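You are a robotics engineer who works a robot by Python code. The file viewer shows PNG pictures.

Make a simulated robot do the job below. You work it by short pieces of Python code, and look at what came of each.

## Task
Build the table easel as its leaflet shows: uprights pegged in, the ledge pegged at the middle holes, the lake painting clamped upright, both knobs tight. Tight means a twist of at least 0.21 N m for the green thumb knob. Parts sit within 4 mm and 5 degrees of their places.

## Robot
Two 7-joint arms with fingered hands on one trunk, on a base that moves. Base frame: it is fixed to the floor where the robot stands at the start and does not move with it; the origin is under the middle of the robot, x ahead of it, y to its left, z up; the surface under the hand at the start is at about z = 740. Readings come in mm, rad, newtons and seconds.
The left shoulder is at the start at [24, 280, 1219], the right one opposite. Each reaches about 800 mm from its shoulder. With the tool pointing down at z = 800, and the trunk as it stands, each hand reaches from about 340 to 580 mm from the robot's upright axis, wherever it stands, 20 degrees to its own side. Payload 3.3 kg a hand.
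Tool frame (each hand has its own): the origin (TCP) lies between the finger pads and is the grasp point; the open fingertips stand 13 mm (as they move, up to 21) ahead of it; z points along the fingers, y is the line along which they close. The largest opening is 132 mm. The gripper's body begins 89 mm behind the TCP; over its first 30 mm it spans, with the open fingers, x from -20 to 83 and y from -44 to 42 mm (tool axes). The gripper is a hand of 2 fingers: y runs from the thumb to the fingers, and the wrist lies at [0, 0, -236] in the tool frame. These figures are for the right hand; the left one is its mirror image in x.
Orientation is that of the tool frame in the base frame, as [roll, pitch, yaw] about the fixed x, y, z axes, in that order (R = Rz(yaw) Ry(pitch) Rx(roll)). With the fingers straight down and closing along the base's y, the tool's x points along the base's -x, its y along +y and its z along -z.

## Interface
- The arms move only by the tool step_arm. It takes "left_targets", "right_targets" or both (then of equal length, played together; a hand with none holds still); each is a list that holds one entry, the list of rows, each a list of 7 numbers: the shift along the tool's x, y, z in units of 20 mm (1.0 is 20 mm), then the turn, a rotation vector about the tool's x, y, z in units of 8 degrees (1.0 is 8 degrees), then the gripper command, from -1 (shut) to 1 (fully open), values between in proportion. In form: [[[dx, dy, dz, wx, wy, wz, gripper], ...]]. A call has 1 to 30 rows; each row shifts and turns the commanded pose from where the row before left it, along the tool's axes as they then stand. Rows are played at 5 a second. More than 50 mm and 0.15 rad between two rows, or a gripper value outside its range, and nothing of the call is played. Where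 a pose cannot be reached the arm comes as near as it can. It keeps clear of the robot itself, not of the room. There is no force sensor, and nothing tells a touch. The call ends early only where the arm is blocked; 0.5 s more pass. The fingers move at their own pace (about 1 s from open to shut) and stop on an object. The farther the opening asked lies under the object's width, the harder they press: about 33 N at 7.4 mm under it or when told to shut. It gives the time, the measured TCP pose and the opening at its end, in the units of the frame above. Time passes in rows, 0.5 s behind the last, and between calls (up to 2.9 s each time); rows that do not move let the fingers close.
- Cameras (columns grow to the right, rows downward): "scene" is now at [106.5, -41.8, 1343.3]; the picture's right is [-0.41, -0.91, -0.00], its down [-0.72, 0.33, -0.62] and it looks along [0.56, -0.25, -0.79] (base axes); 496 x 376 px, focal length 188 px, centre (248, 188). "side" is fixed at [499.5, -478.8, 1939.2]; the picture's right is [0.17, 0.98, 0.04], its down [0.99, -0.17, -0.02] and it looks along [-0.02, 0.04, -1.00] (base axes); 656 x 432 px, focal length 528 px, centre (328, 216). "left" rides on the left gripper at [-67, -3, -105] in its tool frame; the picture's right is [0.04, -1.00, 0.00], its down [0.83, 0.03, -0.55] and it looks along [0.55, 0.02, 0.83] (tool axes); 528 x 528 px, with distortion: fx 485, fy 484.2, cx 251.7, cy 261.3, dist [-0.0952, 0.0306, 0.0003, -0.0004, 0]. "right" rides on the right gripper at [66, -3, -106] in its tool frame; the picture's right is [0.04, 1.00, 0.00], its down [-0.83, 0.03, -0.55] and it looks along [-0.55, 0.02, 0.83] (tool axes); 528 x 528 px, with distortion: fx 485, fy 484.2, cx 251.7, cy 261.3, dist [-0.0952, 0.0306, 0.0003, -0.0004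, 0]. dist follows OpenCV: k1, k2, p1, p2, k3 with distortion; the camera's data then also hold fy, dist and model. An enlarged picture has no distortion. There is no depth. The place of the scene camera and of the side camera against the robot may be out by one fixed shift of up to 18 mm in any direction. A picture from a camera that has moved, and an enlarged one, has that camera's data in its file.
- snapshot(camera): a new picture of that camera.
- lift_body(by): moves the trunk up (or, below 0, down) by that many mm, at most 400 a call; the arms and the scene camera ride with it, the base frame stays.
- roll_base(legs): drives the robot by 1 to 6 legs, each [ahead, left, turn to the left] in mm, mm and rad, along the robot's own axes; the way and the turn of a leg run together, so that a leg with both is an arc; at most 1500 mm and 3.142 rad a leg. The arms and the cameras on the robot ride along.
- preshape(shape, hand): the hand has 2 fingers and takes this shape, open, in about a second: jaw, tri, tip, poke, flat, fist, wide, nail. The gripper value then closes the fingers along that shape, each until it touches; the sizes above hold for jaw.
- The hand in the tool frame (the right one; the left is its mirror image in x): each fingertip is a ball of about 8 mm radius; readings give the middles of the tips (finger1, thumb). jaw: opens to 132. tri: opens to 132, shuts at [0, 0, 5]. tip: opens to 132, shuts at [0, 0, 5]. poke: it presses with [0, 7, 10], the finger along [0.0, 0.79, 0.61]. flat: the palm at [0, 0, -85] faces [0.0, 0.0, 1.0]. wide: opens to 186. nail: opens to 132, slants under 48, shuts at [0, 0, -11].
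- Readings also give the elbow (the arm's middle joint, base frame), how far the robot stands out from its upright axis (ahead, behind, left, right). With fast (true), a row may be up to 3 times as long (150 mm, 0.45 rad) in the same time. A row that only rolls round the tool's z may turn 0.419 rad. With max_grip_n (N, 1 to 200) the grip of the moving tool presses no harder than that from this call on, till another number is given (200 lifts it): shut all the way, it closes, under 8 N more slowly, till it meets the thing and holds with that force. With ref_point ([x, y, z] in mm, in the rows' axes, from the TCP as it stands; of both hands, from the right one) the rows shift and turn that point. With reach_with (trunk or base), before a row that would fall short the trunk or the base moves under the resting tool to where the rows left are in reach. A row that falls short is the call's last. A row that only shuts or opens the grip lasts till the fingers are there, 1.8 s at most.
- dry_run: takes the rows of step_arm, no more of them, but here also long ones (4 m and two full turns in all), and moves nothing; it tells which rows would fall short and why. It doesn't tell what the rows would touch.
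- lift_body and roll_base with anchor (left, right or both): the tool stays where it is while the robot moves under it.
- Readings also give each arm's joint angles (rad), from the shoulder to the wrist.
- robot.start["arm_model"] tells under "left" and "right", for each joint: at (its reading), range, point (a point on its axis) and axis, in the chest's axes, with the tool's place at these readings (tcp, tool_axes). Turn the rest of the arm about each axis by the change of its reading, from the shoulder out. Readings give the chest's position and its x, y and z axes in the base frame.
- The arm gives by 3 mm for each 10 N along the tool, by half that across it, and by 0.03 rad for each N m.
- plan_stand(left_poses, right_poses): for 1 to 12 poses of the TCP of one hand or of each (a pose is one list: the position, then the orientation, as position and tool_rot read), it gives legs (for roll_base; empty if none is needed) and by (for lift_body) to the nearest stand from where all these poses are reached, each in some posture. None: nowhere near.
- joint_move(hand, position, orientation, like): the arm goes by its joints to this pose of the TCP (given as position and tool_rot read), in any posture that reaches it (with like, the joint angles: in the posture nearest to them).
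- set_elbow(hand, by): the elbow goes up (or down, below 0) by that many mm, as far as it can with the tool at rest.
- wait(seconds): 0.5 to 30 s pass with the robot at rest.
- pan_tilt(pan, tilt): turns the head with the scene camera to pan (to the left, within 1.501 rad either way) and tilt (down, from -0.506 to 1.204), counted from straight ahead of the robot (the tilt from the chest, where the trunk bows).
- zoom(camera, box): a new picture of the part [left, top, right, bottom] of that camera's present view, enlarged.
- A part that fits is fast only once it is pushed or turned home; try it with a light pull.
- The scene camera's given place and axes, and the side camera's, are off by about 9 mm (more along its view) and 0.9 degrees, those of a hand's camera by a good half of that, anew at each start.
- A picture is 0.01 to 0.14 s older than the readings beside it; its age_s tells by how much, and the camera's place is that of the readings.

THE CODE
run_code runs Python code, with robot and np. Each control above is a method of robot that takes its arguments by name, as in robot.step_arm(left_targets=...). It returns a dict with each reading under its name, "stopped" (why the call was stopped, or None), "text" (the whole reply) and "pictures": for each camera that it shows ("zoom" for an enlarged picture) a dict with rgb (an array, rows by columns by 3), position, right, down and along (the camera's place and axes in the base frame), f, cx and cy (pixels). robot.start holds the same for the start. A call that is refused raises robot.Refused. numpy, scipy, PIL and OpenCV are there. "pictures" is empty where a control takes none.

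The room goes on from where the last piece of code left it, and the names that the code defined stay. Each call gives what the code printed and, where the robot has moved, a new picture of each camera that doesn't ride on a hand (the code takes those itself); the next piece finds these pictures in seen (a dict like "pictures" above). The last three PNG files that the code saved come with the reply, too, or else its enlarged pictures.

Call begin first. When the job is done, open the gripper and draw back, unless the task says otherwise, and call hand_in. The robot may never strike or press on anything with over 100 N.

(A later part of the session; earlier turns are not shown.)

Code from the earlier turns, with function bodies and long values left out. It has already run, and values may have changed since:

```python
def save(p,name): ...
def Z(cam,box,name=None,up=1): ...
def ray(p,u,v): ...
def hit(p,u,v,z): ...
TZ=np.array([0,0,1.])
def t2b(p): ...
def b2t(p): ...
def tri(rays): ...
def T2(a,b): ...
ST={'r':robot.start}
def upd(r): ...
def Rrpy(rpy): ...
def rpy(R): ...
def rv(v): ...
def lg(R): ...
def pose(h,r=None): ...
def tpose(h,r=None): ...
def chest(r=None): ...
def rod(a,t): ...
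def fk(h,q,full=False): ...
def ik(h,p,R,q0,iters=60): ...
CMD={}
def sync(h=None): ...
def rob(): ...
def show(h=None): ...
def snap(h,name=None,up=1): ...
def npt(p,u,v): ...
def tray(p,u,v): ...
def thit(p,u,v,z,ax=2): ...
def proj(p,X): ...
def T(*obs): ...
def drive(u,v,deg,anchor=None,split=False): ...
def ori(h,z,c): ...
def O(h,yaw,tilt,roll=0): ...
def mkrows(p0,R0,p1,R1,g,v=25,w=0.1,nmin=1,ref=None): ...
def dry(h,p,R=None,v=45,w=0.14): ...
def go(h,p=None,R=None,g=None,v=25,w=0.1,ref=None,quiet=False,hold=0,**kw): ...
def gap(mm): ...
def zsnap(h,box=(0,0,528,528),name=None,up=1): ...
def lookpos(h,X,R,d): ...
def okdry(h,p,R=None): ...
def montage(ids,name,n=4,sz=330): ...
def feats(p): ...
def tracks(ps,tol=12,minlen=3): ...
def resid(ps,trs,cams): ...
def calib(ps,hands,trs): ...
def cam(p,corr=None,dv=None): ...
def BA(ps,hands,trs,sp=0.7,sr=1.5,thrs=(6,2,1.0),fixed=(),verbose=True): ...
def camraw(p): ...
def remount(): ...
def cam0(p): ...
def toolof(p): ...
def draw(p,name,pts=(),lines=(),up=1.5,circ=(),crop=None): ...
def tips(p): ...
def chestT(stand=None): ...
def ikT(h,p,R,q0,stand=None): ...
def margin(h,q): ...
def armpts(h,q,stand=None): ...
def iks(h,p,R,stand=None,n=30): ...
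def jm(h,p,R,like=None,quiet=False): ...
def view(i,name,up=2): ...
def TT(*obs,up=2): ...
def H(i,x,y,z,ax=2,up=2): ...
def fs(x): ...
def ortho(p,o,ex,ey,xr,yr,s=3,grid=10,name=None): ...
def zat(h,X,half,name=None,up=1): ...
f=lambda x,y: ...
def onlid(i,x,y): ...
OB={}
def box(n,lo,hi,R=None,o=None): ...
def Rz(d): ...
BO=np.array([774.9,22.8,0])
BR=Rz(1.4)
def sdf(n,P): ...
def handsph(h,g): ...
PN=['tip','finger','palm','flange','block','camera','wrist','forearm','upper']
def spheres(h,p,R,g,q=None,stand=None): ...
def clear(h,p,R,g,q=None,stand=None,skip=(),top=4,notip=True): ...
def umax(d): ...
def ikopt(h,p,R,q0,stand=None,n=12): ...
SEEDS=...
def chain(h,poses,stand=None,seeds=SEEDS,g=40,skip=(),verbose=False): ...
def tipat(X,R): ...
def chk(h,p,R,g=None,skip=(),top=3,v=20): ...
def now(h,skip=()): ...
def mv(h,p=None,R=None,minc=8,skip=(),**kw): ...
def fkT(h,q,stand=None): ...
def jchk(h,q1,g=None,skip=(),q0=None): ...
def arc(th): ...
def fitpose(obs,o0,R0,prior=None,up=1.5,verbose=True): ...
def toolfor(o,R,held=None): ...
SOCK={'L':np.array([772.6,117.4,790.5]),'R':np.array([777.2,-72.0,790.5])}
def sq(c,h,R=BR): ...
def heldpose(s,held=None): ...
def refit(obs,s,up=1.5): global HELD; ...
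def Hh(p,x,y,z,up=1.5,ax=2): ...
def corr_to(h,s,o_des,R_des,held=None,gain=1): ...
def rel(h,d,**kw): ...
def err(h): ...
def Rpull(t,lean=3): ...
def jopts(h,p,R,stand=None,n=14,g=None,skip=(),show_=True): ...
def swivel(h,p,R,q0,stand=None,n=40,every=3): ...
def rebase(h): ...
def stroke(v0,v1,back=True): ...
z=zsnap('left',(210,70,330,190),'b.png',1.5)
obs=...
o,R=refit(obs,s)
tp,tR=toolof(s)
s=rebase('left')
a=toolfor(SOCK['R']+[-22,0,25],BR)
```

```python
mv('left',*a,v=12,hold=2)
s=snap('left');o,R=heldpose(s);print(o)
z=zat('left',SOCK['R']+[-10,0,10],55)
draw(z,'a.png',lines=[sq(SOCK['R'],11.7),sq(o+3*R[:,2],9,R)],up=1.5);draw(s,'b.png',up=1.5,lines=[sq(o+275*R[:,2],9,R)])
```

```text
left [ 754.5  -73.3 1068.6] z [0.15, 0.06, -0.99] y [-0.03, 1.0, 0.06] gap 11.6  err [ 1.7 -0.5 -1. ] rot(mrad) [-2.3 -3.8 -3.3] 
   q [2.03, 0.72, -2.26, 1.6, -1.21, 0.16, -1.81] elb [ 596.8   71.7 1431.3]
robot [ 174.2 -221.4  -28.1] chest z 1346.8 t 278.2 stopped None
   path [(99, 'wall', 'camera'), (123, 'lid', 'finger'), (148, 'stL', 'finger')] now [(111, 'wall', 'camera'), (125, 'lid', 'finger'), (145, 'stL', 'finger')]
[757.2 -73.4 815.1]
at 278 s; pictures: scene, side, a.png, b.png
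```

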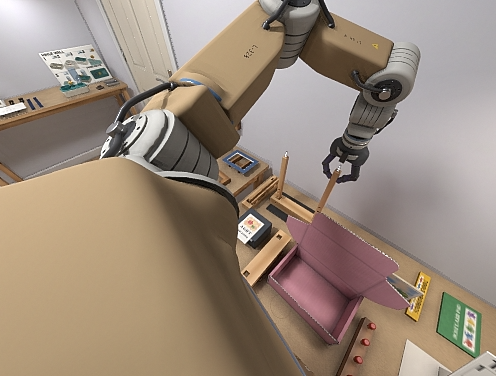

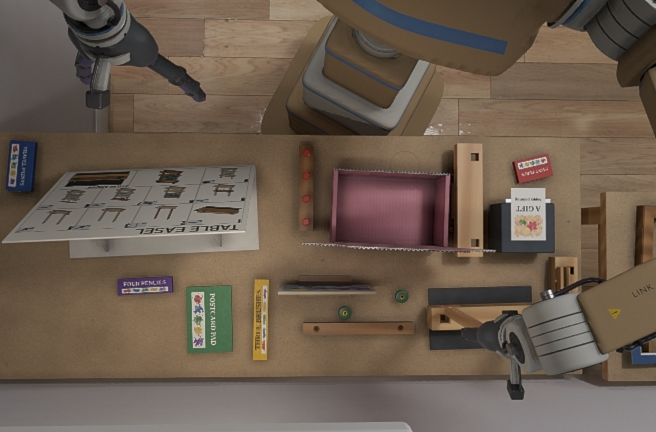

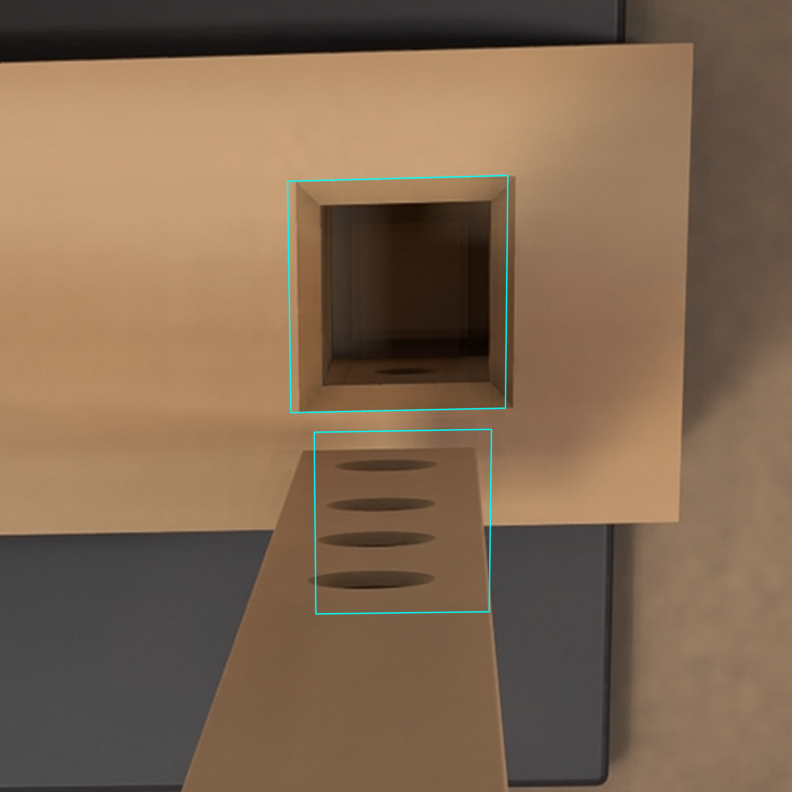

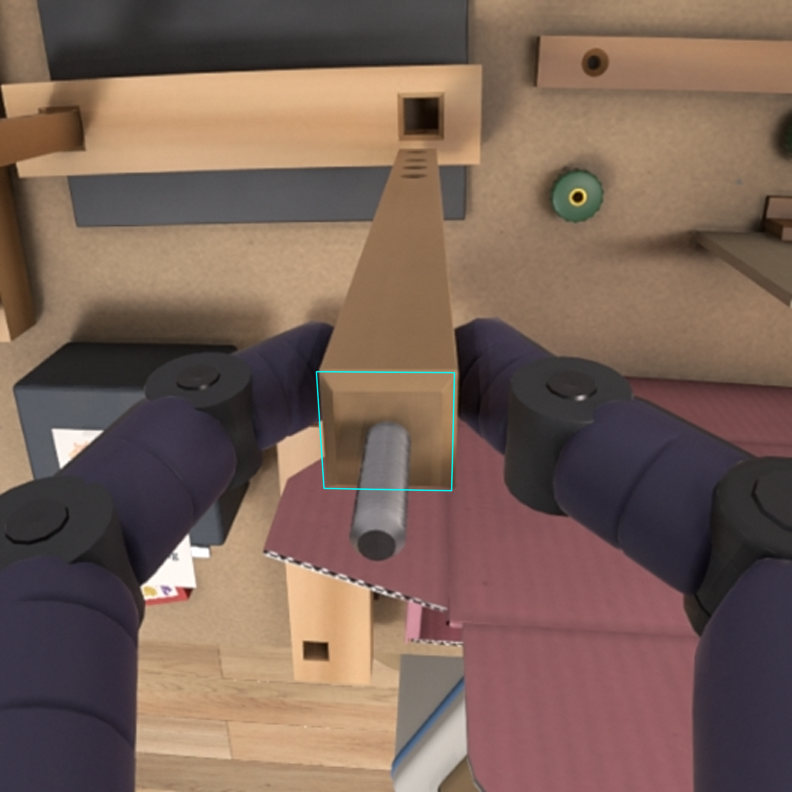

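```python
obs=[(s,(9,9,275),321,371),(s,(9,-9,275),457,370),(s,(-9,9,275),327,486),(s,(-9,-9,275),453,488),
 (z,(9,9,3),303,451),(z,(9,-9,3),476,448),(z,(9,0,18),386,465),(z,(9,0,50),381,504),(z,(9,0,74),376,539),(z,(9,0,98),371,580)]
o,R=refit(obs,s)
cs=np.array([Hh(z,*a,790.5) for a in((295,182),(515,176),(512,407),(299,412))]);sockR=cs.mean(0);print(sockR)
a=corr_to('left',s,sockR+[0,0,5],BR);mv('left',*a,v=8,hold=2)
s=snap('left');o,R=heldpose(s);print(o)
z=zat('left',SOCK['R']+[0,0,5],45)
draw(z,'a.png',lines=[sq(sockR,11.7),sq(o+3*R[:,2],9,R)],up=1.5)
```

```text
res px [-0.8, -1.2, 0.2, -0.1, -0.1, 0.0, 0.8, -0.0, -1.5, -1.0, 0.8, -0.9, 0.4, -0.3, 0.1, 0.4, 0.3, 0.8, -0.1, 1.3]
origin [755.4 -72.  814.6] rot vs base [ 0.2  0.2 -0.3]
[777.2 -72.8 790.5]
left [ 775.4  -71.5 1051.9] z [0.15, 0.06, -0.99] y [-0.04, 1.0, 0.05] gap 11.6  err [1.8 1.1 1.4] rot(mrad) [-2.4 -1.1  1.6] 
   q [1.96, 0.7, -2.28, 1.47, -1.15, 0.18, -1.88] elb [ 600.6   62.4 1421.2]
robot [ 174.2 -221.3  -28.1] chest z 1346.8 t 279.5 stopped None
   path [(92, 'wall', 'camera'), (132, 'lid', 'finger'), (141, 'stL', 'finger')] now [(90, 'wall', 'camera'), (137, 'stL', 'finger'), (140, 'upL', 'finger')]
[776.6 -71.6 796.4]
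at 280 s; pictures: scene, side, a.png
```

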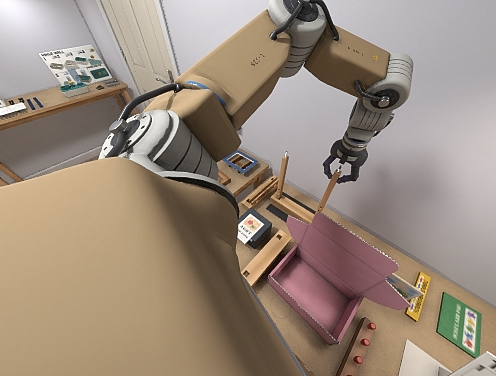

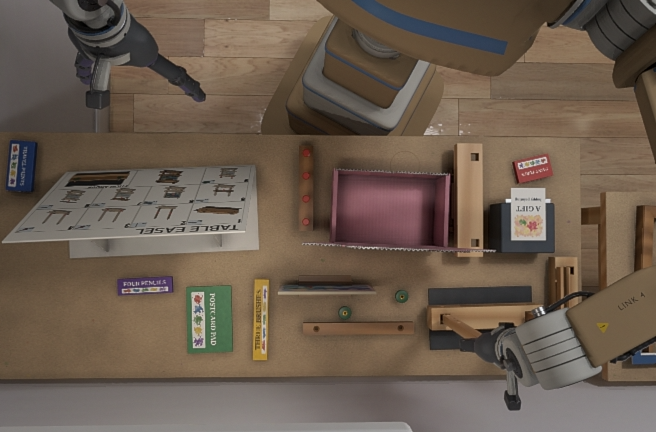

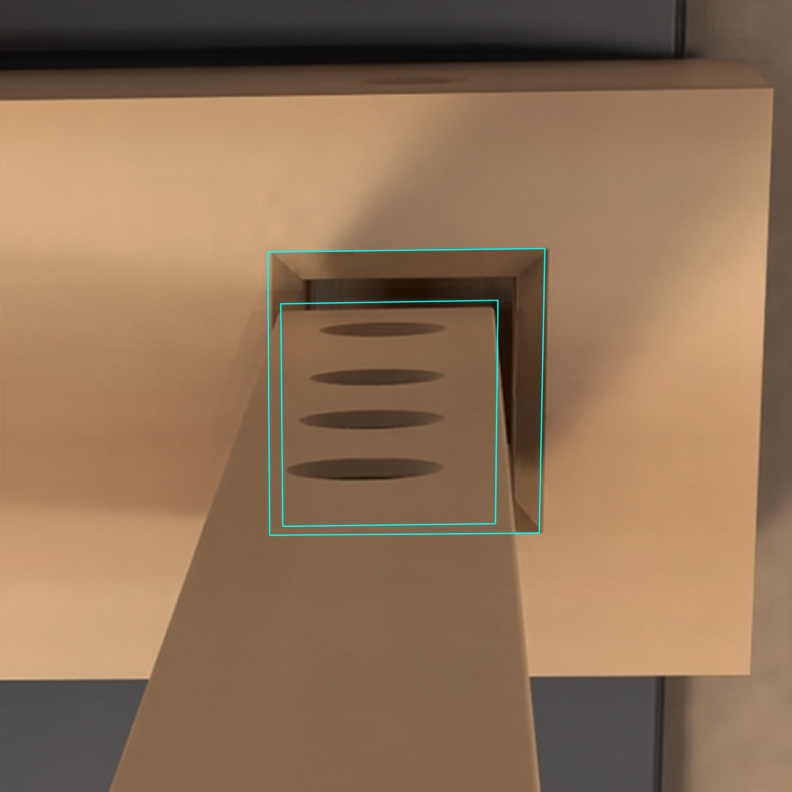

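```python
rel('left',[1.0,-1.4,0],quiet=True)
for dz in(8,8,8,8,5,2.5,2.5,2.5,2.5):
    rel('left',[0,0,-dz],v=3,quiet=True);s=snap('left');e=toolof(s)[0]-CMD['left'][0];print(CMD['left'][0],e,'foot',heldpose(s)[0])
    if e[2]>3.5: break
o,R=heldpose(s);draw(s,'b.png',up=1.5,lines=[sq(o+275*R[:,2],9,R)])
```

```text
[ 774.6  -74.1 1042.5] [0.8 1.6 0.5] foot [777.2 -72.  788.4]
[ 774.6  -74.1 1034.5] [0.3 0.6 0.8] foot [777.  -72.9 780.7]
[ 774.6  -74.1 1026.5] [0.7 0.9 0.3] foot [777.1 -73.  772.3]
[ 774.6  -74.1 1018.5] [1.1 0.8 0.7] foot [777.4 -73.  764.6]
[ 774.6  -74.1 1013.5] [ 1.9  1.5 -0.2] foot [778.6 -72.4 758.8]
[ 774.6  -74.1 1011. ] [1.7 0.1 1.2] foot [778.4 -73.8 757.6]
[ 774.6  -74.1 1008.5] [0.4 0.5 0.5] foot [777.2 -73.4 754.5]
[ 774.6  -74.1 1006. ] [ 0.4 -0.1  2.7] foot [777.2 -74.1 754.2]
[ 774.6  -74.1 1003.5] [1.  1.1 5.9] foot [778.7 -73.3 754.8]
at 287 s; pictures: scene, side, b.png
```

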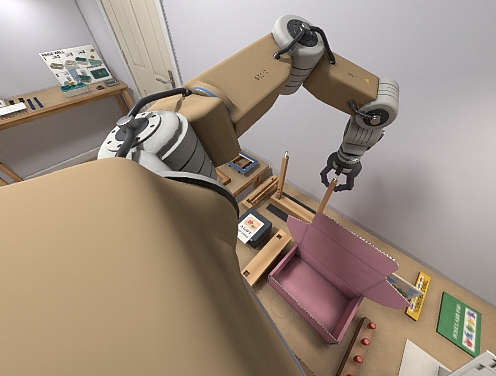

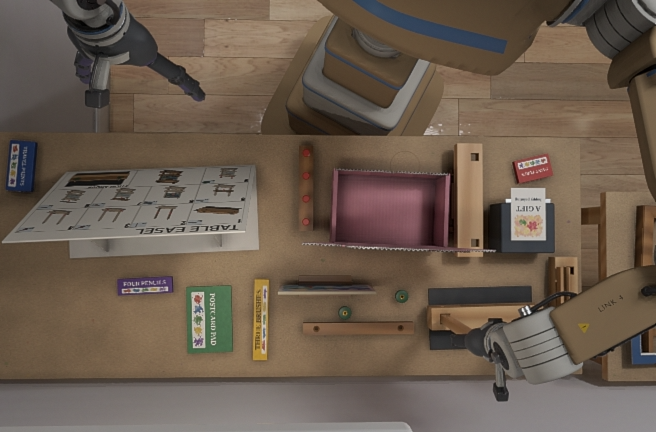

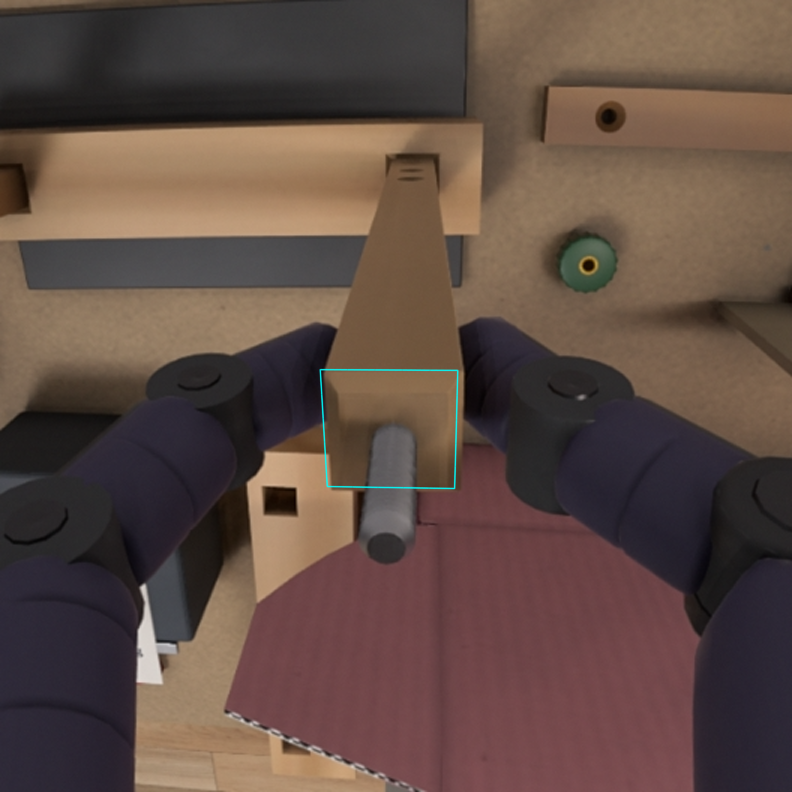

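```python
rel('left',[0,0,5],v=3,quiet=True)
go('left',g=gap(50),hold=3,quiet=True)
rel('left',[0,0,100],v=15,quiet=True)
box('upR',[-9,-9,756],[9,9,1034],BR,[777.2,-72.8,0]);box('stR',[-3,-3,1034],[3,3,1060],BR,[777.2,-72.8,0])
BF=BR[:,0];BL=BR[:,1]
HOLE={'bL':np.array([772,117.3,774])-24*BF,'bR':np.array([777.2,-72.8,774])-24*BF,'uL':np.array([772,117.3,830])-9*BF,'uR':np.array([777.2,-72.8,830])-9*BF}
def Rpeg(h,al,ph,side):
    a=np.radians(al);f_=np.radians(ph);n=-np.sin(f_)*BL-np.cos(f_)*TZ
    z=np.cos(a)*BF+np.sin(a)*n;c=(np.sin(a)*BF-np.cos(a)*n)*side
    return ori(h,z,c)
for k,Hc in HOLE.items():
    res=[]
    for side in(1,-1):
        for al in(20,30,40,50,60,70,80):
            for ph in(-60,-45,-30,-15,0,15,30,45,60,75):
                R=Rpeg('left',al,ph,side)
                c=min(clear('left',tipat(Hc-BF*d,R),R,g,top=1)[0] for d,g in((62,14),(40,14),(20,24)))
                res.append((c,al,ph,side))
    print(k)
    for side in(1,-1):
        for al in(20,30,40,50,60,70,80): print('  ',max(r for r in res if r[1]==al and r[3]==side))
```

```text
bL
   ((-39, 'gift', 'block'), 20, 15, 1)
   ((-16, 'gift', 'block'), 30, 0, 1)
   ((-6, 'gift', 'finger'), 40, 0, 1)
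   ((3, 'gift', 'finger'), 50, 0, 1)
   ((12, 'base', 'tip'), 60, 0, 1)
   ((12, 'base', 'tip'), 70, -15, 1)
   ((10, 'upL', 'camera'), 80, -15, 1)
   ((-44, 'gift', 'camera'), 20, 0, -1)
   ((-50, 'gift', 'camera'), 30, 75, -1)
   ((-37, 'gift', 'camera'), 40, 0, -1)
   ((-15, 'card', 'camera'), 50, 0, -1)
   ((6, 'card', 'camera'), 60, 0, -1)
   ((12, 'base', 'tip'), 70, 0, -1)
   ((12, 'base', 'tip'), 80, 0, -1)
bR
   ((-27, 'pbox', 'palm'), 20, 30, 1)
   ((-20, 'lid', 'palm'), 30, 15, 1)
   ((-21, 'clamp', 'finger'), 40, 45, 1)
   ((-18, 'lid', 'palm'), 50, 45, 1)
   ((-12, 'clamp', 'palm'), 60, 60, 1)
   ((3, 'lid', 'palm'), 70, 45, 1)
   ((9, 'plate', 'tip'), 80, 45, 1)
   ((-30, 'pbox', 'camera'), 20, 30, -1)
   ((-20, 'lid', 'palm'), 30, 15, -1)
   ((-21, 'clamp', 'finger'), 40, 45, -1)
   ((-18, 'lid', 'palm'), 50, 45, -1)
   ((-12, 'clamp', 'palm'), 60, 60, -1)
   ((3, 'lid', 'palm'), 70, 45, -1)
   ((9, 'plate', 'tip'), 80, 45, -1)
uL
   ((15, 'upL', 'tip'), 20, 0, 1)
   ((15, 'upL', 'tip'), 30, 0, 1)
   ((15, 'upL', 'tip'), 40, 0, 1)
   ((15, 'upL', 'tip'), 50, 0, 1)
   ((14, 'upL', 'tip'), 60, -15, 1)
   ((13, 'upL', 'tip'), 70, 30, 1)
   ((13, 'upL', 'tip'), 80, 30, 1)
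   ((-14, 'card', 'camera'), 20, -60, -1)
   ((-3, 'card', 'camera'), 30, -45, -1)
   ((15, 'upL', 'tip'), 40, 0, -1)
   ((15, 'upL', 'tip'), 50, 0, -1)
   ((15, 'upL', 'tip'), 60, 0, -1)
   ((15, 'upL', 'tip'), 70, 0, -1)
   ((14, 'upL', 'tip'), 80, 15, -1)
uR
   ((-22, 'lid', 'palm'), 20, 75, 1)
   ((-20, 'lid', 'palm'), 30, 75, 1)
   ((-13, 'lid', 'palm'), 40, 75, 1)
   ((-2, 'lid', 'palm'), 50, 75, 1)
   ((2, 'lid', 'palm'), 60, 60, 1)
   ((12, 'base', 'finger'), 70, 60, 1)
   ((13, 'lid', 'block'), 80, 30, 1)
   ((-22, 'lid', 'palm'), 20, 0, -1)
   ((-20, 'lid', 'palm'), 30, 75, -1)
   ((-13, 'lid', 'palm'), 40, 75, -1)
   ((-6, 'lid', 'camera'), 50, 75, -1)
   ((0, 'gift', 'palm'), 60, 75, -1)
   ((9, 'base', 'finger'), 70, 75, -1)
   ((10, 'upL', 'wrist'), 80, 60, -1)
at 291 s; pictures: scene, side
```

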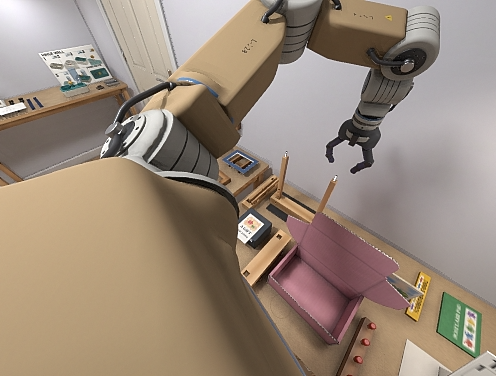

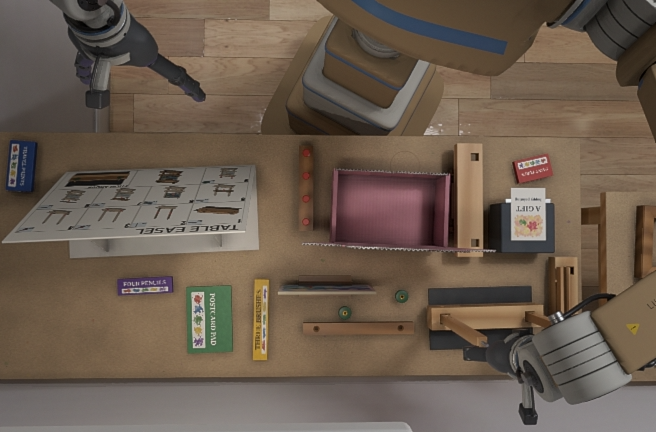

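```python
import copy
def setbase(sh,yaw=1.4):
    global BR,BF,BL,HOLE,BO
    BR=Rz(yaw);BF=BR[:,0];BL=BR[:,1];BO=np.array([774.6,22.2,0])+np.array([sh[0],sh[1],0])
    box('base',[-24,-125,740],[24,125,791],BR,BO);box('plate',[-61,-120,740],[61,120,743],BR,BO)
    for n,y in(('L',95),('R',-95)):
        box('up'+n,[-9,y-9,756],[9,y+9,1034],BR,BO);box('st'+n,[-3,y-3,1034],[3,y+3,1060],BR,BO)
        HOLE['b'+n]=BO+BR@[-24,y,774];HOLE['u'+n]=BO+BR@[-9,y,830]
def clear2(h,p,R,g,q=None,stand=None,skip=(),top=3):
    P,r,k=spheres(h,np.array(p,float),R,g,q,stand);out=[]
    for n in OB:
        if n in skip: continue
        d=np.where(k==0,1e3,sdf(n,P)-r)+(12 if n in('base','plate','table','upL','upR') else 0)
        i=d.argmin();out.append((round(float(d[i])),n,PN[k[i]]))
    return sorted(out)[:top]
for sh in((0,0),(25,0),(45,0),(70,0)):
    setbase(sh);print(sh)
    for k,Hc in HOLE.items():
        for al in(68,75,82):
            res=[]
            for ph in range(-20,70,10):
                R=Rpeg('left',al,ph,-1)
                res.append((min(clear2('left',tipat(Hc-BF*d,R),R,g,top=1)[0] for d,g in((62,14),(45,14),(30,14),(14,24))),ph))
            print('  ',k,al,max(res),end=' ')
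        print()
setbase((0,0))
```

```text
(0, 0)
   bL 68 ((20, 'base', 'finger'), -10)    bL 75 ((19, 'base', 'finger'), -10)    bL 82 ((18, 'base', 'finger'), -10) 
   bR 68 ((0, 'gift', 'palm'), 50)    bR 75 ((8, 'gift', 'palm'), 50)    bR 82 ((18, 'base', 'finger'), 50) 
   uL 68 ((27, 'upL', 'finger'), 10)    uL 75 ((24, 'upL', 'finger'), 20)    uL 82 ((21, 'upL', 'finger'), 30) 
   uR 68 ((2, 'lid', 'camera'), 60)    uR 75 ((8, 'lid', 'camera'), 60)    uR 82 ((8, 'upL', 'wrist'), 60) 
(25, 0)
   bL 68 ((20, 'base', 'finger'), -10)    bL 75 ((19, 'base', 'finger'), -10)    bL 82 ((18, 'base', 'finger'), -10) 
   bR 68 ((12, 'clamp', 'camera'), 50)    bR 75 ((19, 'base', 'finger'), 50)    bR 82 ((18, 'base', 'finger'), 50) 
   uL 68 ((27, 'upL', 'finger'), 10)    uL 75 ((24, 'upL', 'finger'), 20)    uL 82 ((21, 'upL', 'finger'), 30) 
   uR 68 ((1, 'lid', 'camera'), 60)    uR 75 ((8, 'lid', 'camera'), 60)    uR 82 ((8, 'upL', 'wrist'), 60) 
(45, 0)
   bL 68 ((20, 'base', 'finger'), -10)    bL 75 ((19, 'base', 'finger'), -10)    bL 82 ((18, 'base', 'finger'), -10) 
   bR 68 ((12, 'clamp', 'camera'), 50)    bR 75 ((19, 'base', 'finger'), 50)    bR 82 ((18, 'base', 'finger'), 50) 
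   uL 68 ((27, 'upL', 'finger'), 10)    uL 75 ((24, 'upL', 'finger'), 20)    uL 82 ((21, 'upL', 'finger'), 30) 
   uR 68 ((7, 'lid', 'camera'), 60)    uR 75 ((19, 'lid', 'camera'), 60)    uR 82 ((21, 'upR', 'finger'), 30) 
(70, 0)
   bL 68 ((20, 'base', 'finger'), -10)    bL 75 ((19, 'base', 'finger'), -10)    bL 82 ((18, 'base', 'finger'), -10) 
   bR 68 ((14, 'lid', 'camera'), 40)    bR 75 ((19, 'base', 'finger'), 50)    bR 82 ((18, 'base', 'finger'), 50) 
   uL 68 ((27, 'upL', 'finger'), 10)    uL 75 ((24, 'upL', 'finger'), 20)    uL 82 ((21, 'upL', 'finger'), 30) 
   uR 68 ((23, 'lid', 'camera'), 10)    uR 75 ((24, 'upR', 'finger'), 20)    uR 82 ((21, 'upR', 'finger'), 30)
at 291 s; pictures: none, as the robot has not moved
```

```python
mv('left',[700,22,1120],O('left',1.4,10),g=gap(90),quiet=True)
r=upd(robot.lift_body(by=-60));sync();rebase('left');show('left')
Rp=O('left',1.4,10);c0=BO+BR@[-24-8.3,0,0]
mv('left',tipat(c0-BF*20+[0,0,900],Rp),Rp,v=20)
mv('left',tipat(c0-BF*8+[0,0,770],Rp),Rp,v=15,minc=4)
snap('left','a.png',1)
go('left',tipat(c0+BF*12+[0,0,770],Rp),v=3);print(ST['r']['left_fingertips'])
snap('left','b.png',1)
```

```text
left [ 697.7   22.5 1060.7] z [0.18, 0.0, -0.98] y [-0.02, 1.0, 0.0] gap 87.1  err [-0.4 -1.1 -0.6] rot(mrad) [-0.1 -0.5 -0.8] 
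   q [2.35, 1.18, -2.22, 2.0, -1.47, 0.1, -1.89] elb [ 538.8  196.  1367.7]
robot [ 174.2 -221.4  -28.1] chest z 1285.9 t 294.5 stopped None
left [722.5  20.2 904.3] z [0.18, 0.0, -0.98] y [-0.03, 1.0, -0.0] gap 87.1  err [ 1.  -0.7 -0.6] rot(mrad) [-1.5 -1.5  5.4] 
   q [1.78, 1.13, -2.18, 1.77, -1.05, -0.16, -2.02] elb [ 569.2  172.9 1297.3]
robot [ 174.2 -221.4  -28.1] chest z 1283.4 t 297.3 stopped None
   path [(45, 'upL', 'finger'), (46, 'upR', 'tip'), (64, 'stL', 'finger')] now [(45, 'upR', 'finger'), (46, 'upL', 'finger'), (72, 'stR', 'camera')]
left [734.7  20.3 773.4] z [0.17, 0.0, -0.98] y [-0.03, 1.0, -0.0] gap 87.1  err [ 1.3 -0.9 -1.5] rot(mrad) [-1.6  0.5  3.4] 
   q [1.29, 0.93, -2.12, 1.35, -0.67, -0.16, -2.17] elb [ 583.4  123.4 1220.6]
robot [ 174.2 -221.3  -28.1] chest z 1290.7 t 299.4 stopped None
   path [(8, 'base', 'tip'), (19, 'plate', 'tip'), (31, 'table', 'finger')] now [(7, 'base', 'tip'), (17, 'plate', 'tip'), (29, 'table', 'finger')]
left [749.2  21.  771.7] z [0.16, 0.01, -0.99] y [-0.02, 1.0, 0.0] gap 87.2  err [-4.2 -0.7 -3.2] rot(mrad) [ 1.3 10.6 -0.1] 
   q [1.28, 0.88, -2.12, 1.23, -0.68, -0.08, -2.2] elb [ 587.5  113.6 1216. ]
robot [ 174.2 -221.3  -28.1] chest z 1289.6 t 301.3 stopped None
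[[0.5, 52.4, 4.6], [-0.3, -54.3, 4.7]]
at 301 s; pictures: scene, side, a.png, b.png
```

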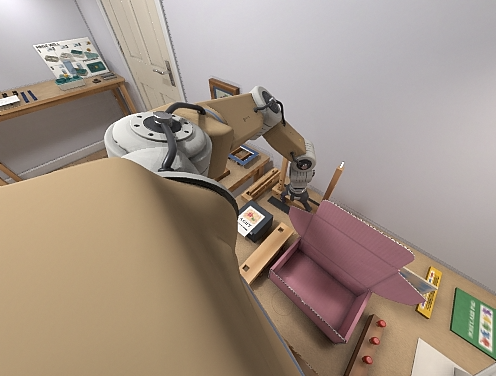

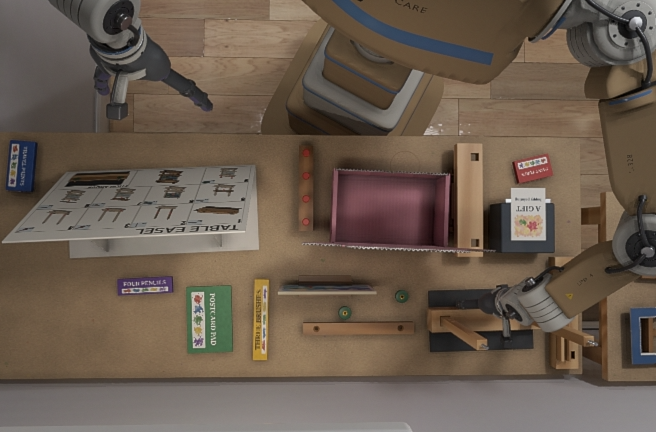

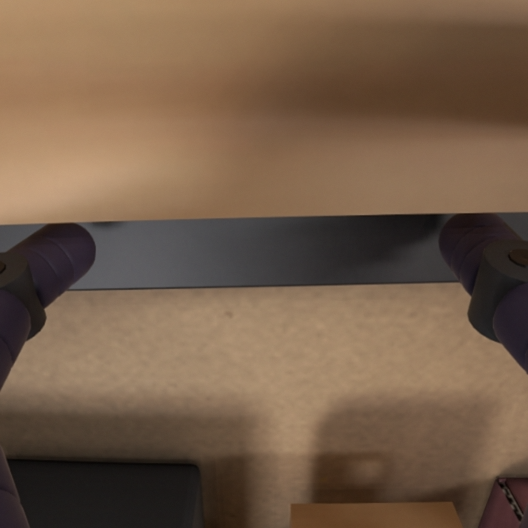

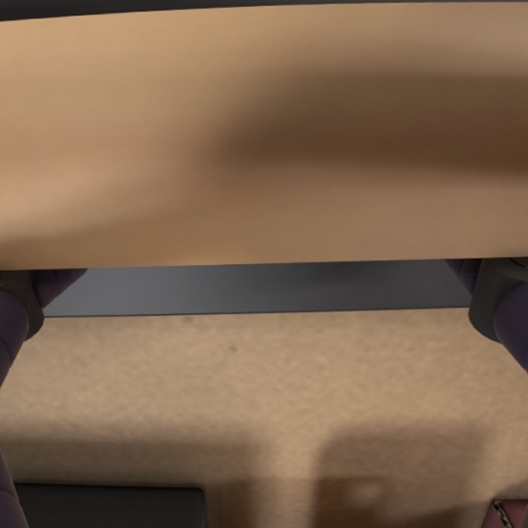

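```python
p=tipat(c0+BF*73+[0,0,772],Rp);print(dry('left',p,Rp)[:100])
go('left',p,v=4)
go('left',tipat(c0+BF*50+[0,0,774],Rp),v=8,quiet=True)
setbase((68,1.6))
mv('left',[770,22,900],Rp,v=15,minc=4,quiet=True)
mv('left',[740,22,980],O('left',1.4,35),v=15,g=1)
s=snap('left');print(s['id']);draw(s,'a.png',up=2,pts=list(HOLE.values()),lines=[[BO+BR@[x,y,790.5] for x,y in((24,125),(24,-125),(-24,-125),(-24,125),(24,125))]])
```

```text
every row is in reach
left fingertips at the last pose, as now bent (base frame): [[817.0, -63.0, 77
left [810.8  22.9 774.5] z [0.16, 0.0, -0.99] y [-0.03, 1.0, -0.0] gap 89.0  err [-3.6 -0.2 -2.4] rot(mrad) [-0.9 12.5  2.5] 
   q [1.24, 0.69, -2.15, 0.76, -0.68, 0.21, -2.31] elb [ 599.3   57.6 1198.4]
robot [ 174.2 -221.4  -28.1] chest z 1290.1 t 304.9 stopped None
left [741.9  20.5 976.8] z [0.57, 0.01, -0.82] y [-0.03, 1.0, -0.0] gap 131.5  err [ 1.9 -1.5 -3.2] rot(mrad) [-4.6  1.7  1.4] 
   q [1.76, 1.32, -2.02, 2.17, -1.14, -0.71, -1.87] elb [ 536.6  211.3 1297.2]
robot [ 174.2 -221.3  -28.1] chest z 1290.4 t 310.6 stopped None
   path [(68, 'upL', 'tip'), (68, 'upR', 'tip'), (79, 'stR', 'camera')] now [(81, 'upR', 'tip'), (82, 'lid', 'palm'), (82, 'upL', 'tip')]
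104
at 311 s; pictures: scene, side, a.png
```

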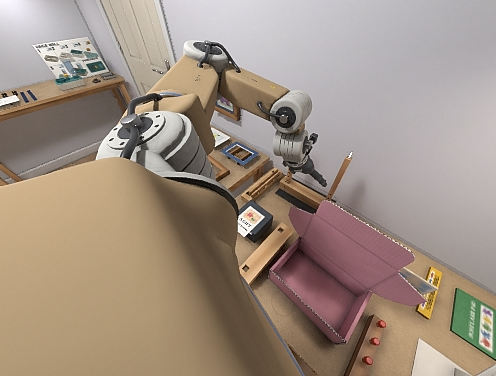

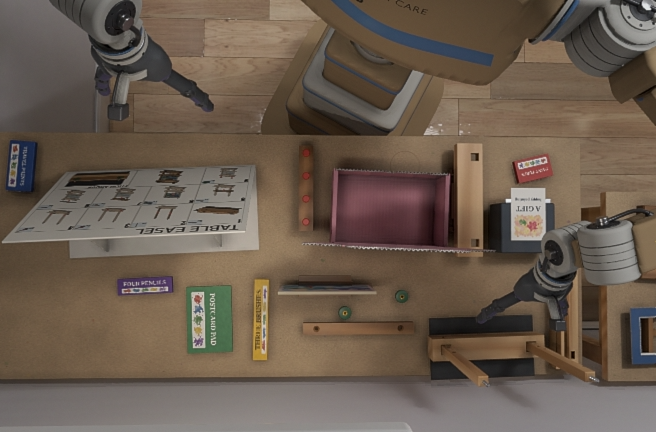

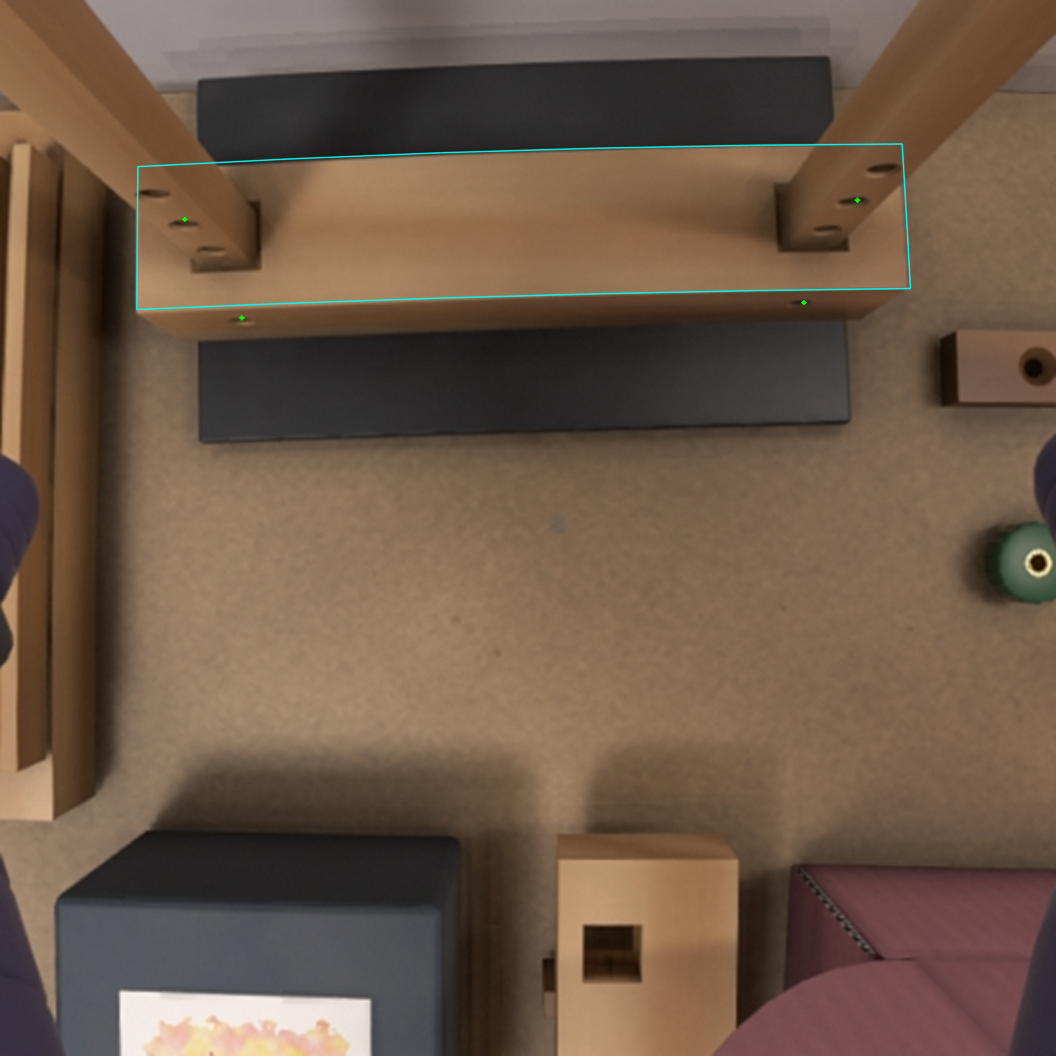

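```python
mv('left',[700,22,1130],O('left',1.4,20),quiet=True)
PEG=[np.array([u,-379.2,792.]) for u in(415.5,465.6,515.6,565.6)]
AL=72
for st in((-80,-480,-15,1200),(-120,-480,-15,1150),(-100,-520,-10,1200),(-60,-480,-25,1200)):
    out=[]
    for k,yw in((0,0),(1,5),(2,15),(3,18)):
        R=O('left',yw,AL);p=tipat(PEG[k],R)
        b=chain('left',[(p-R[:,2]*60+[0,0,30],R),(p,R),(p+[0,0,80],R)],st,skip=('peg1','peg2','peg3','peg4'))
        out.append((round(b[1],2),b[2] and round(b[2][0])))
    print(st,out,np.round(b[3][-1],2).tolist())
for k,yw in((0,0),(1,5),(2,15),(3,18)):
    R=O('left',yw,AL);print(clear('left',tipat(PEG[k],R),R,30,skip=['peg%d'%(i+1) for i in range(k+1)]))
for st in((178,-200,-45,1290),(178,-150,-45,1290),(185,-200,-30,1290),(185,-150,-30,1290),(185,-100,-30,1250)):
    out=[]
    for k,ph in(('bL',0),('bR',25),('uL',0),('uR',15)):
        R=Rpeg('left',AL,ph,-1)
        b=chain('left',[(tipat(HOLE[k]-BF*65+[0,0,150],R),R),(tipat(HOLE[k]-BF*65,R),R),(tipat(HOLE[k]-BF*10,R),R)],st,SEEDS[:3])
        out.append((round(b[1],2),b[2] and (round(b[2][0]),b[2][1])))
    print(st,out,np.round(b[3][-1],2).tolist())
```

```text
(-80, -480, -15, 1200) [(0.38, 157), (0.31, 120), (0.17, 83), (0.33, 62)] [1.17, 0.25, -1.75, 1.24, -0.62, -1.52, -2.14]
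(-120, -480, -15, 1150) [(0.33, 157), (0.28, 120), (0.22, 83), (0.39, 62)] [1.27, 0.26, -1.68, 1.18, -0.69, -1.43, -2.2]
(-100, -520, -10, 1200) [(0.49, 157), (0.42, 120), (0.32, 83), (0.46, 62)] [1.25, 0.21, -1.9, 1.13, -0.49, -1.34, -2.19]
(-60, -480, -25, 1200) [(0.36, 157), (0.29, 120), (0.15, 83), (0.16, 62)] [0.26, -0.17, -0.35, 1.47, 1.2, -0.33, 1.34]
[(10, 'pegs', 'tip'), (37, 'peg2', 'tip'), (46, 'pbox', 'tip'), (46, 'table', 'finger')]
[(10, 'pegs', 'tip'), (20, 'pbox', 'finger'), (35, 'peg3', 'tip'), (46, 'table', 'finger')]
[(10, 'pegs', 'tip'), (15, 'pbox', 'finger'), (31, 'peg4', 'tip'), (41, 'leaflet', 'finger')]
[(10, 'pegs', 'tip'), (16, 'pbox', 'finger'), (33, 'leaflet', 'palm'), (46, 'table', 'finger')]
(178, -200, -45, 1290) [(0.48, (46, 'upL')), (0.42, (26, 'lid')), (0.47, (38, 'upL')), (0.37, (46, 'upR'))] [0.65, 1.37, -1.24, 1.57, -0.59, -0.26, 0.89]
(178, -150, -45, 1290) [(0.42, (47, 'upL')), (0.42, (26, 'lid')), (0.4, (38, 'upL')), (0.29, (47, 'upR'))] [0.84, 1.25, -1.37, 1.55, -0.66, -0.33, 0.97]
(185, -200, -30, 1290) [(0.37, (44, 'upL')), (0.64, (23, 'lid')), (0.16, (36, 'stL')), (0.41, (46, 'upR'))] [1.1, 0.94, -1.57, 1.28, -0.73, -0.21, 0.82]
(185, -150, -30, 1290) [(0.33, (45, 'upL')), (0.66, (24, 'lid')), (0.19, (37, 'upL')), (0.43, (46, 'upR'))] [1.15, 0.81, -1.6, 1.21, -0.75, -0.24, 0.89]
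(185, -100, -30, 1250) [(0.24, (48, 'upL')), (0.58, (27, 'lid')), (0.15, (38, 'upL')), (0.4, (47, 'upR'))] [1.31, 0.71, -1.7, 1.23, -0.85, -0.24, 1.05]
at 313 s; pictures: scene, side
```

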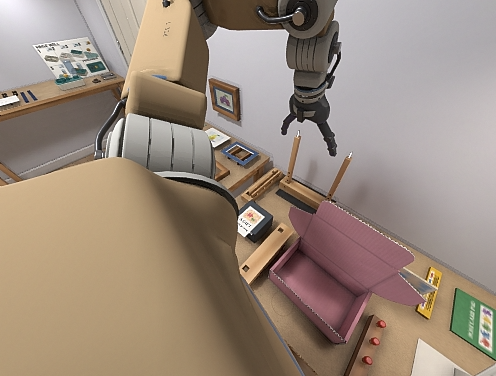

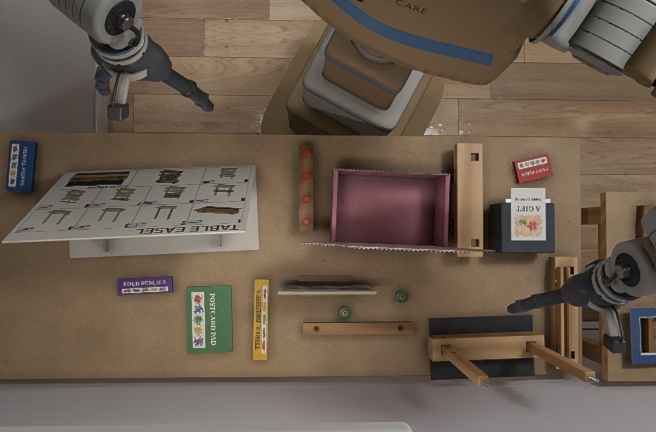

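```python
def lift_to(z,anchor=None):
    for k in range(2):
        d=z-ST['r']['chest position'][2]
        if abs(d)<12: break
        r=upd(robot.lift_body(by=float(d),**({} if anchor is None else dict(anchor=anchor))))
        if r['stopped']: print('STOPPED',r['stopped']);break
    sync()
drive(-110,-221,-28);drive(-110,-500,-12);lift_to(1190);rebase('left');show()
R=O('left',0,AL);o_=jopts('left',tipat(PEG[0],R)-R[:,2]*70+[0,0,70],R)
print(dry('left',tipat(PEG[0],R)-R[:,2]*70+[0,0,70],R))
```

```text
left [ 335.5 -122.3 1028.6] z [0.33, 0.1, -0.94] y [-0.3, 0.95, -0.0] gap 131.5  err [-0.   0.5  0.6] rot(mrad) [-0.2  0.7 -1.1] 
   q [2.74, 1.14, -2.43, 2.18, -1.47, 0.11, -1.75] elb [ 104.2    0.2 1308.9]
right [ 205.6 -804.8 1078.8] z [0.17, 0.03, -0.98] y [0.14, -0.99, -0.0] gap 132.2  err [0. 0. 0.] rot(mrad) [0. 0. 0.] 
   q [2.31, 0.63, -1.74, 2.02, -1.46, 0.47, -2.09] elb [  21.  -966.8 1354.7]
robot [-108.9 -501.2  -12.3] chest z 1192.4 t 319.4 stopped None
[-0.22, -0.03, -0.69, 2.14, 1.01, -0.4, 1.12] m 0.37 elb [ -80.5 -247.6  905.3] [(110, 'pbox', 'tip'), (112, 'peg1', 'tip')] [ 153.6 -680.3  885.1] [ 371.5 -120.2 1159.4]
[1.38, 0.37, -2.33, 2.17, -0.12, -1.98, -2.24] m 0.03 elb [ 254.2 -201.5 1111.6] [(83, 'pbox', 'tip'), (106, 'leaflet', 'tip')] [ 331.6 -381.2  885. ] [ 458.1 -120.2 1029.3]
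left hand would fall short: row 2, 3, 4, 5, 6, 7 (row 2: joint 3, 4 at its end (1 is at the shoulder); short by 4.0 mm and 0.017 rad; another posture of the arm reaches the last pose; with reach_with the robot looks for a place from which the rows are in reach)
left fingertips at the last pose, as now bent (base frame): [[292.0, -361.0, 883.0], [267.0, -507.0, 883.0]]
at 319 s; pictures: scene, side
```

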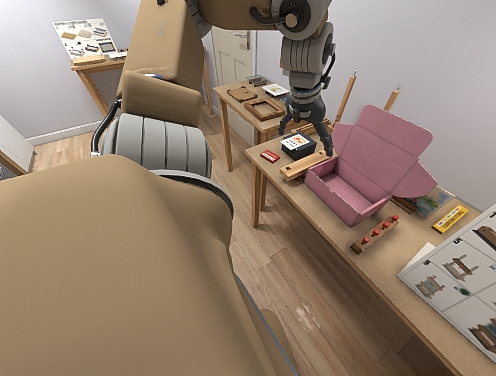

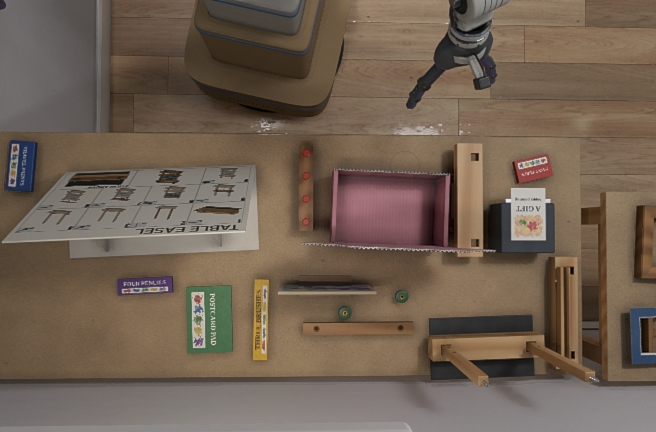

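```python
drive(-215,-500,-12);rebase('left')
R=O('left',0,AL);pre=tipat(PEG[0],R)-R[:,2]*70+[0,0,50]
mv('left',[330,-330,950],O('left',0,45),g=gap(40),quiet=True)
mv('left',pre,R)
s1=snap('left');z1=zat('left',PEG[0]+[0,0,-15],80,'a.png',1.5);draw(s1,'b.png',pts=[p+[0,0,9] for p in PEG])
```

```text
NOT MOVED [(79, 'peg1', 'tip'), (94, 'pegs', 'tip'), (107, 'pbox', 'tip')] left hand would fall short: row 4 (row 4: joint 3, 5 at its end (1 is at the shoulder); short by 25.0 mm and 0.122 rad; another posture of the arm reaches the last pose; with reach_with the robot looks for a place from which the rows are in reach)
left fingertips at the last pose, as now bent (base frame): [[285.0, -405.0, 864.0], [276.0, -460.0, 864.0]]
Traceback (most recent call last):
  File "code78", line 5, in <module>
    mv('left',pre,R)
    ~~^^^^^^^^^^^^^^
  File "code34", line 15, in mv
    if c[0][0]<minc or not ok: print('NOT MOVED',c,tx[:400]);raise RuntimeError('check')
                                                             ^^^^^^^^^^^^^^^^^^^^^^^^^^^
RuntimeError: check
at 323 s; pictures: scene, side
```

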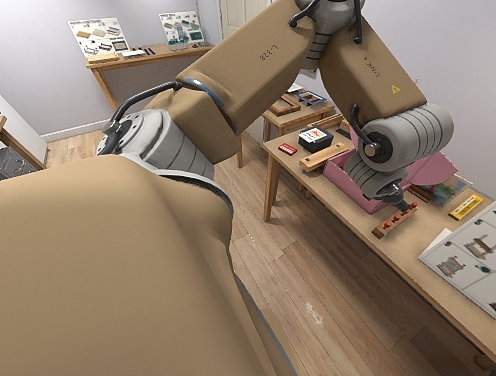

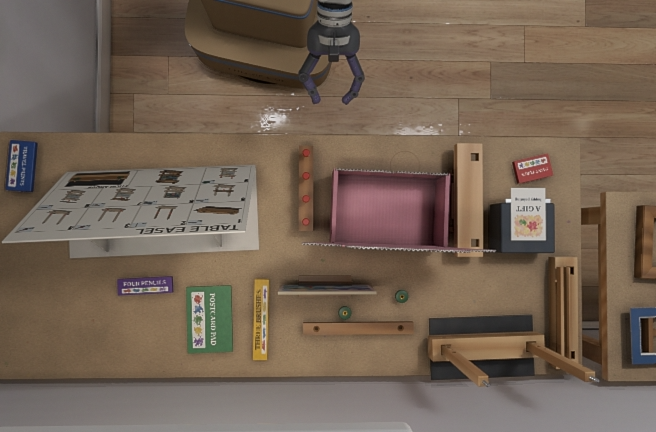

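```python
show('left')
o_=jopts('left',pre,R)
for q,*_ in o_: print(np.round(ikopt('left',tipat(PEG[0],R),R,q)[0],2).tolist())
```

```text
left [ 330.5 -331.   952.5] z [0.71, -0.0, -0.71] y [0.0, 1.0, -0.0] gap 39.0  err [ 0.5 -1.   2.5] rot(mrad) [-0.4 -1.6 -0.3] 
   q [2.03, 0.5, -2.21, 2.12, -1.17, -0.66, -1.36] elb [ 137.7 -166.5 1289. ]
robot [-210.1 -503.2  -11.8] chest z 1191.7 t 323.4 stopped None
[0.13, 0.11, -0.67, 1.78, 0.92, -0.57, 1.48] m 0.51 elb [ -76.7 -229.4  904. ] [(79, 'peg1', 'tip'), (94, 'pegs', 'tip')] [ 147.2 -714.   865.3] [ 356.6 -329.6 1065.8]
[1.39, 0.39, -2.14, 1.8, -0.77, -1.59, -1.78] m 0.42 elb [ 151.8 -200.7 1118.2] [(79, 'peg1', 'tip'), (94, 'pegs', 'tip')] [ 327.9 -386.5  865.4] [ 354.3 -329.6  953.9]
[0.38, 0.19, -0.85, 1.23, 0.78, -0.47, 2.02]
[1.26, 0.3, -2.4, 1.31, 0.29, -1.25, -2.52]
at 323 s; pictures: none, as the robot has not moved
```

```python
def jgo(h,p,R,seed=None,minc=35,skip=(),quiet=False):
    q,e=ikopt(h,p,R,ST['r'][h+'_joint angles'] if seed is None else seed);c,lo,hi=jchk(h,q,skip=skip)
    if e>1 or c[0][0]<minc: print('NOT MOVED',e,np.round(q,2).tolist(),c);raise RuntimeError('check')
    return jm(h,p,R,q,quiet)
jgo('left',pre,R,[1.39,0.39,-2.14,1.8,-0.77,-1.59,-1.78])
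s1=snap('left');z1=zat('left',PEG[0]+[0,0,-15],80,'a.png',1.5);draw(s1,'b.png',pts=[p+[0,0,9] for p in PEG])
print(dry('left',tipat(PEG[0],R),R))
```

```text
left [ 343.5 -380.4  865.2] z [0.95, 0.0, -0.31] y [-0.0, 1.0, -0.0] gap 39.0  err [-0.7 -1.2  0. ] rot(mrad) [-3.   1.6  2. ] 
   q [1.37, 0.39, -2.1, 1.8, -0.87, -1.6, -1.7] elb [ 150.2 -202.9 1115.8]
robot [-210.1 -503.2  -11.8] chest z 1190.9 t 324.9 stopped None
every row is in reach
left fingertips at the last pose, as now bent (base frame): [[350.0, -417.0, 792.0], [340.0, -472.0, 792.0]]
at 325 s; pictures: scene, side, a.png, b.png
```

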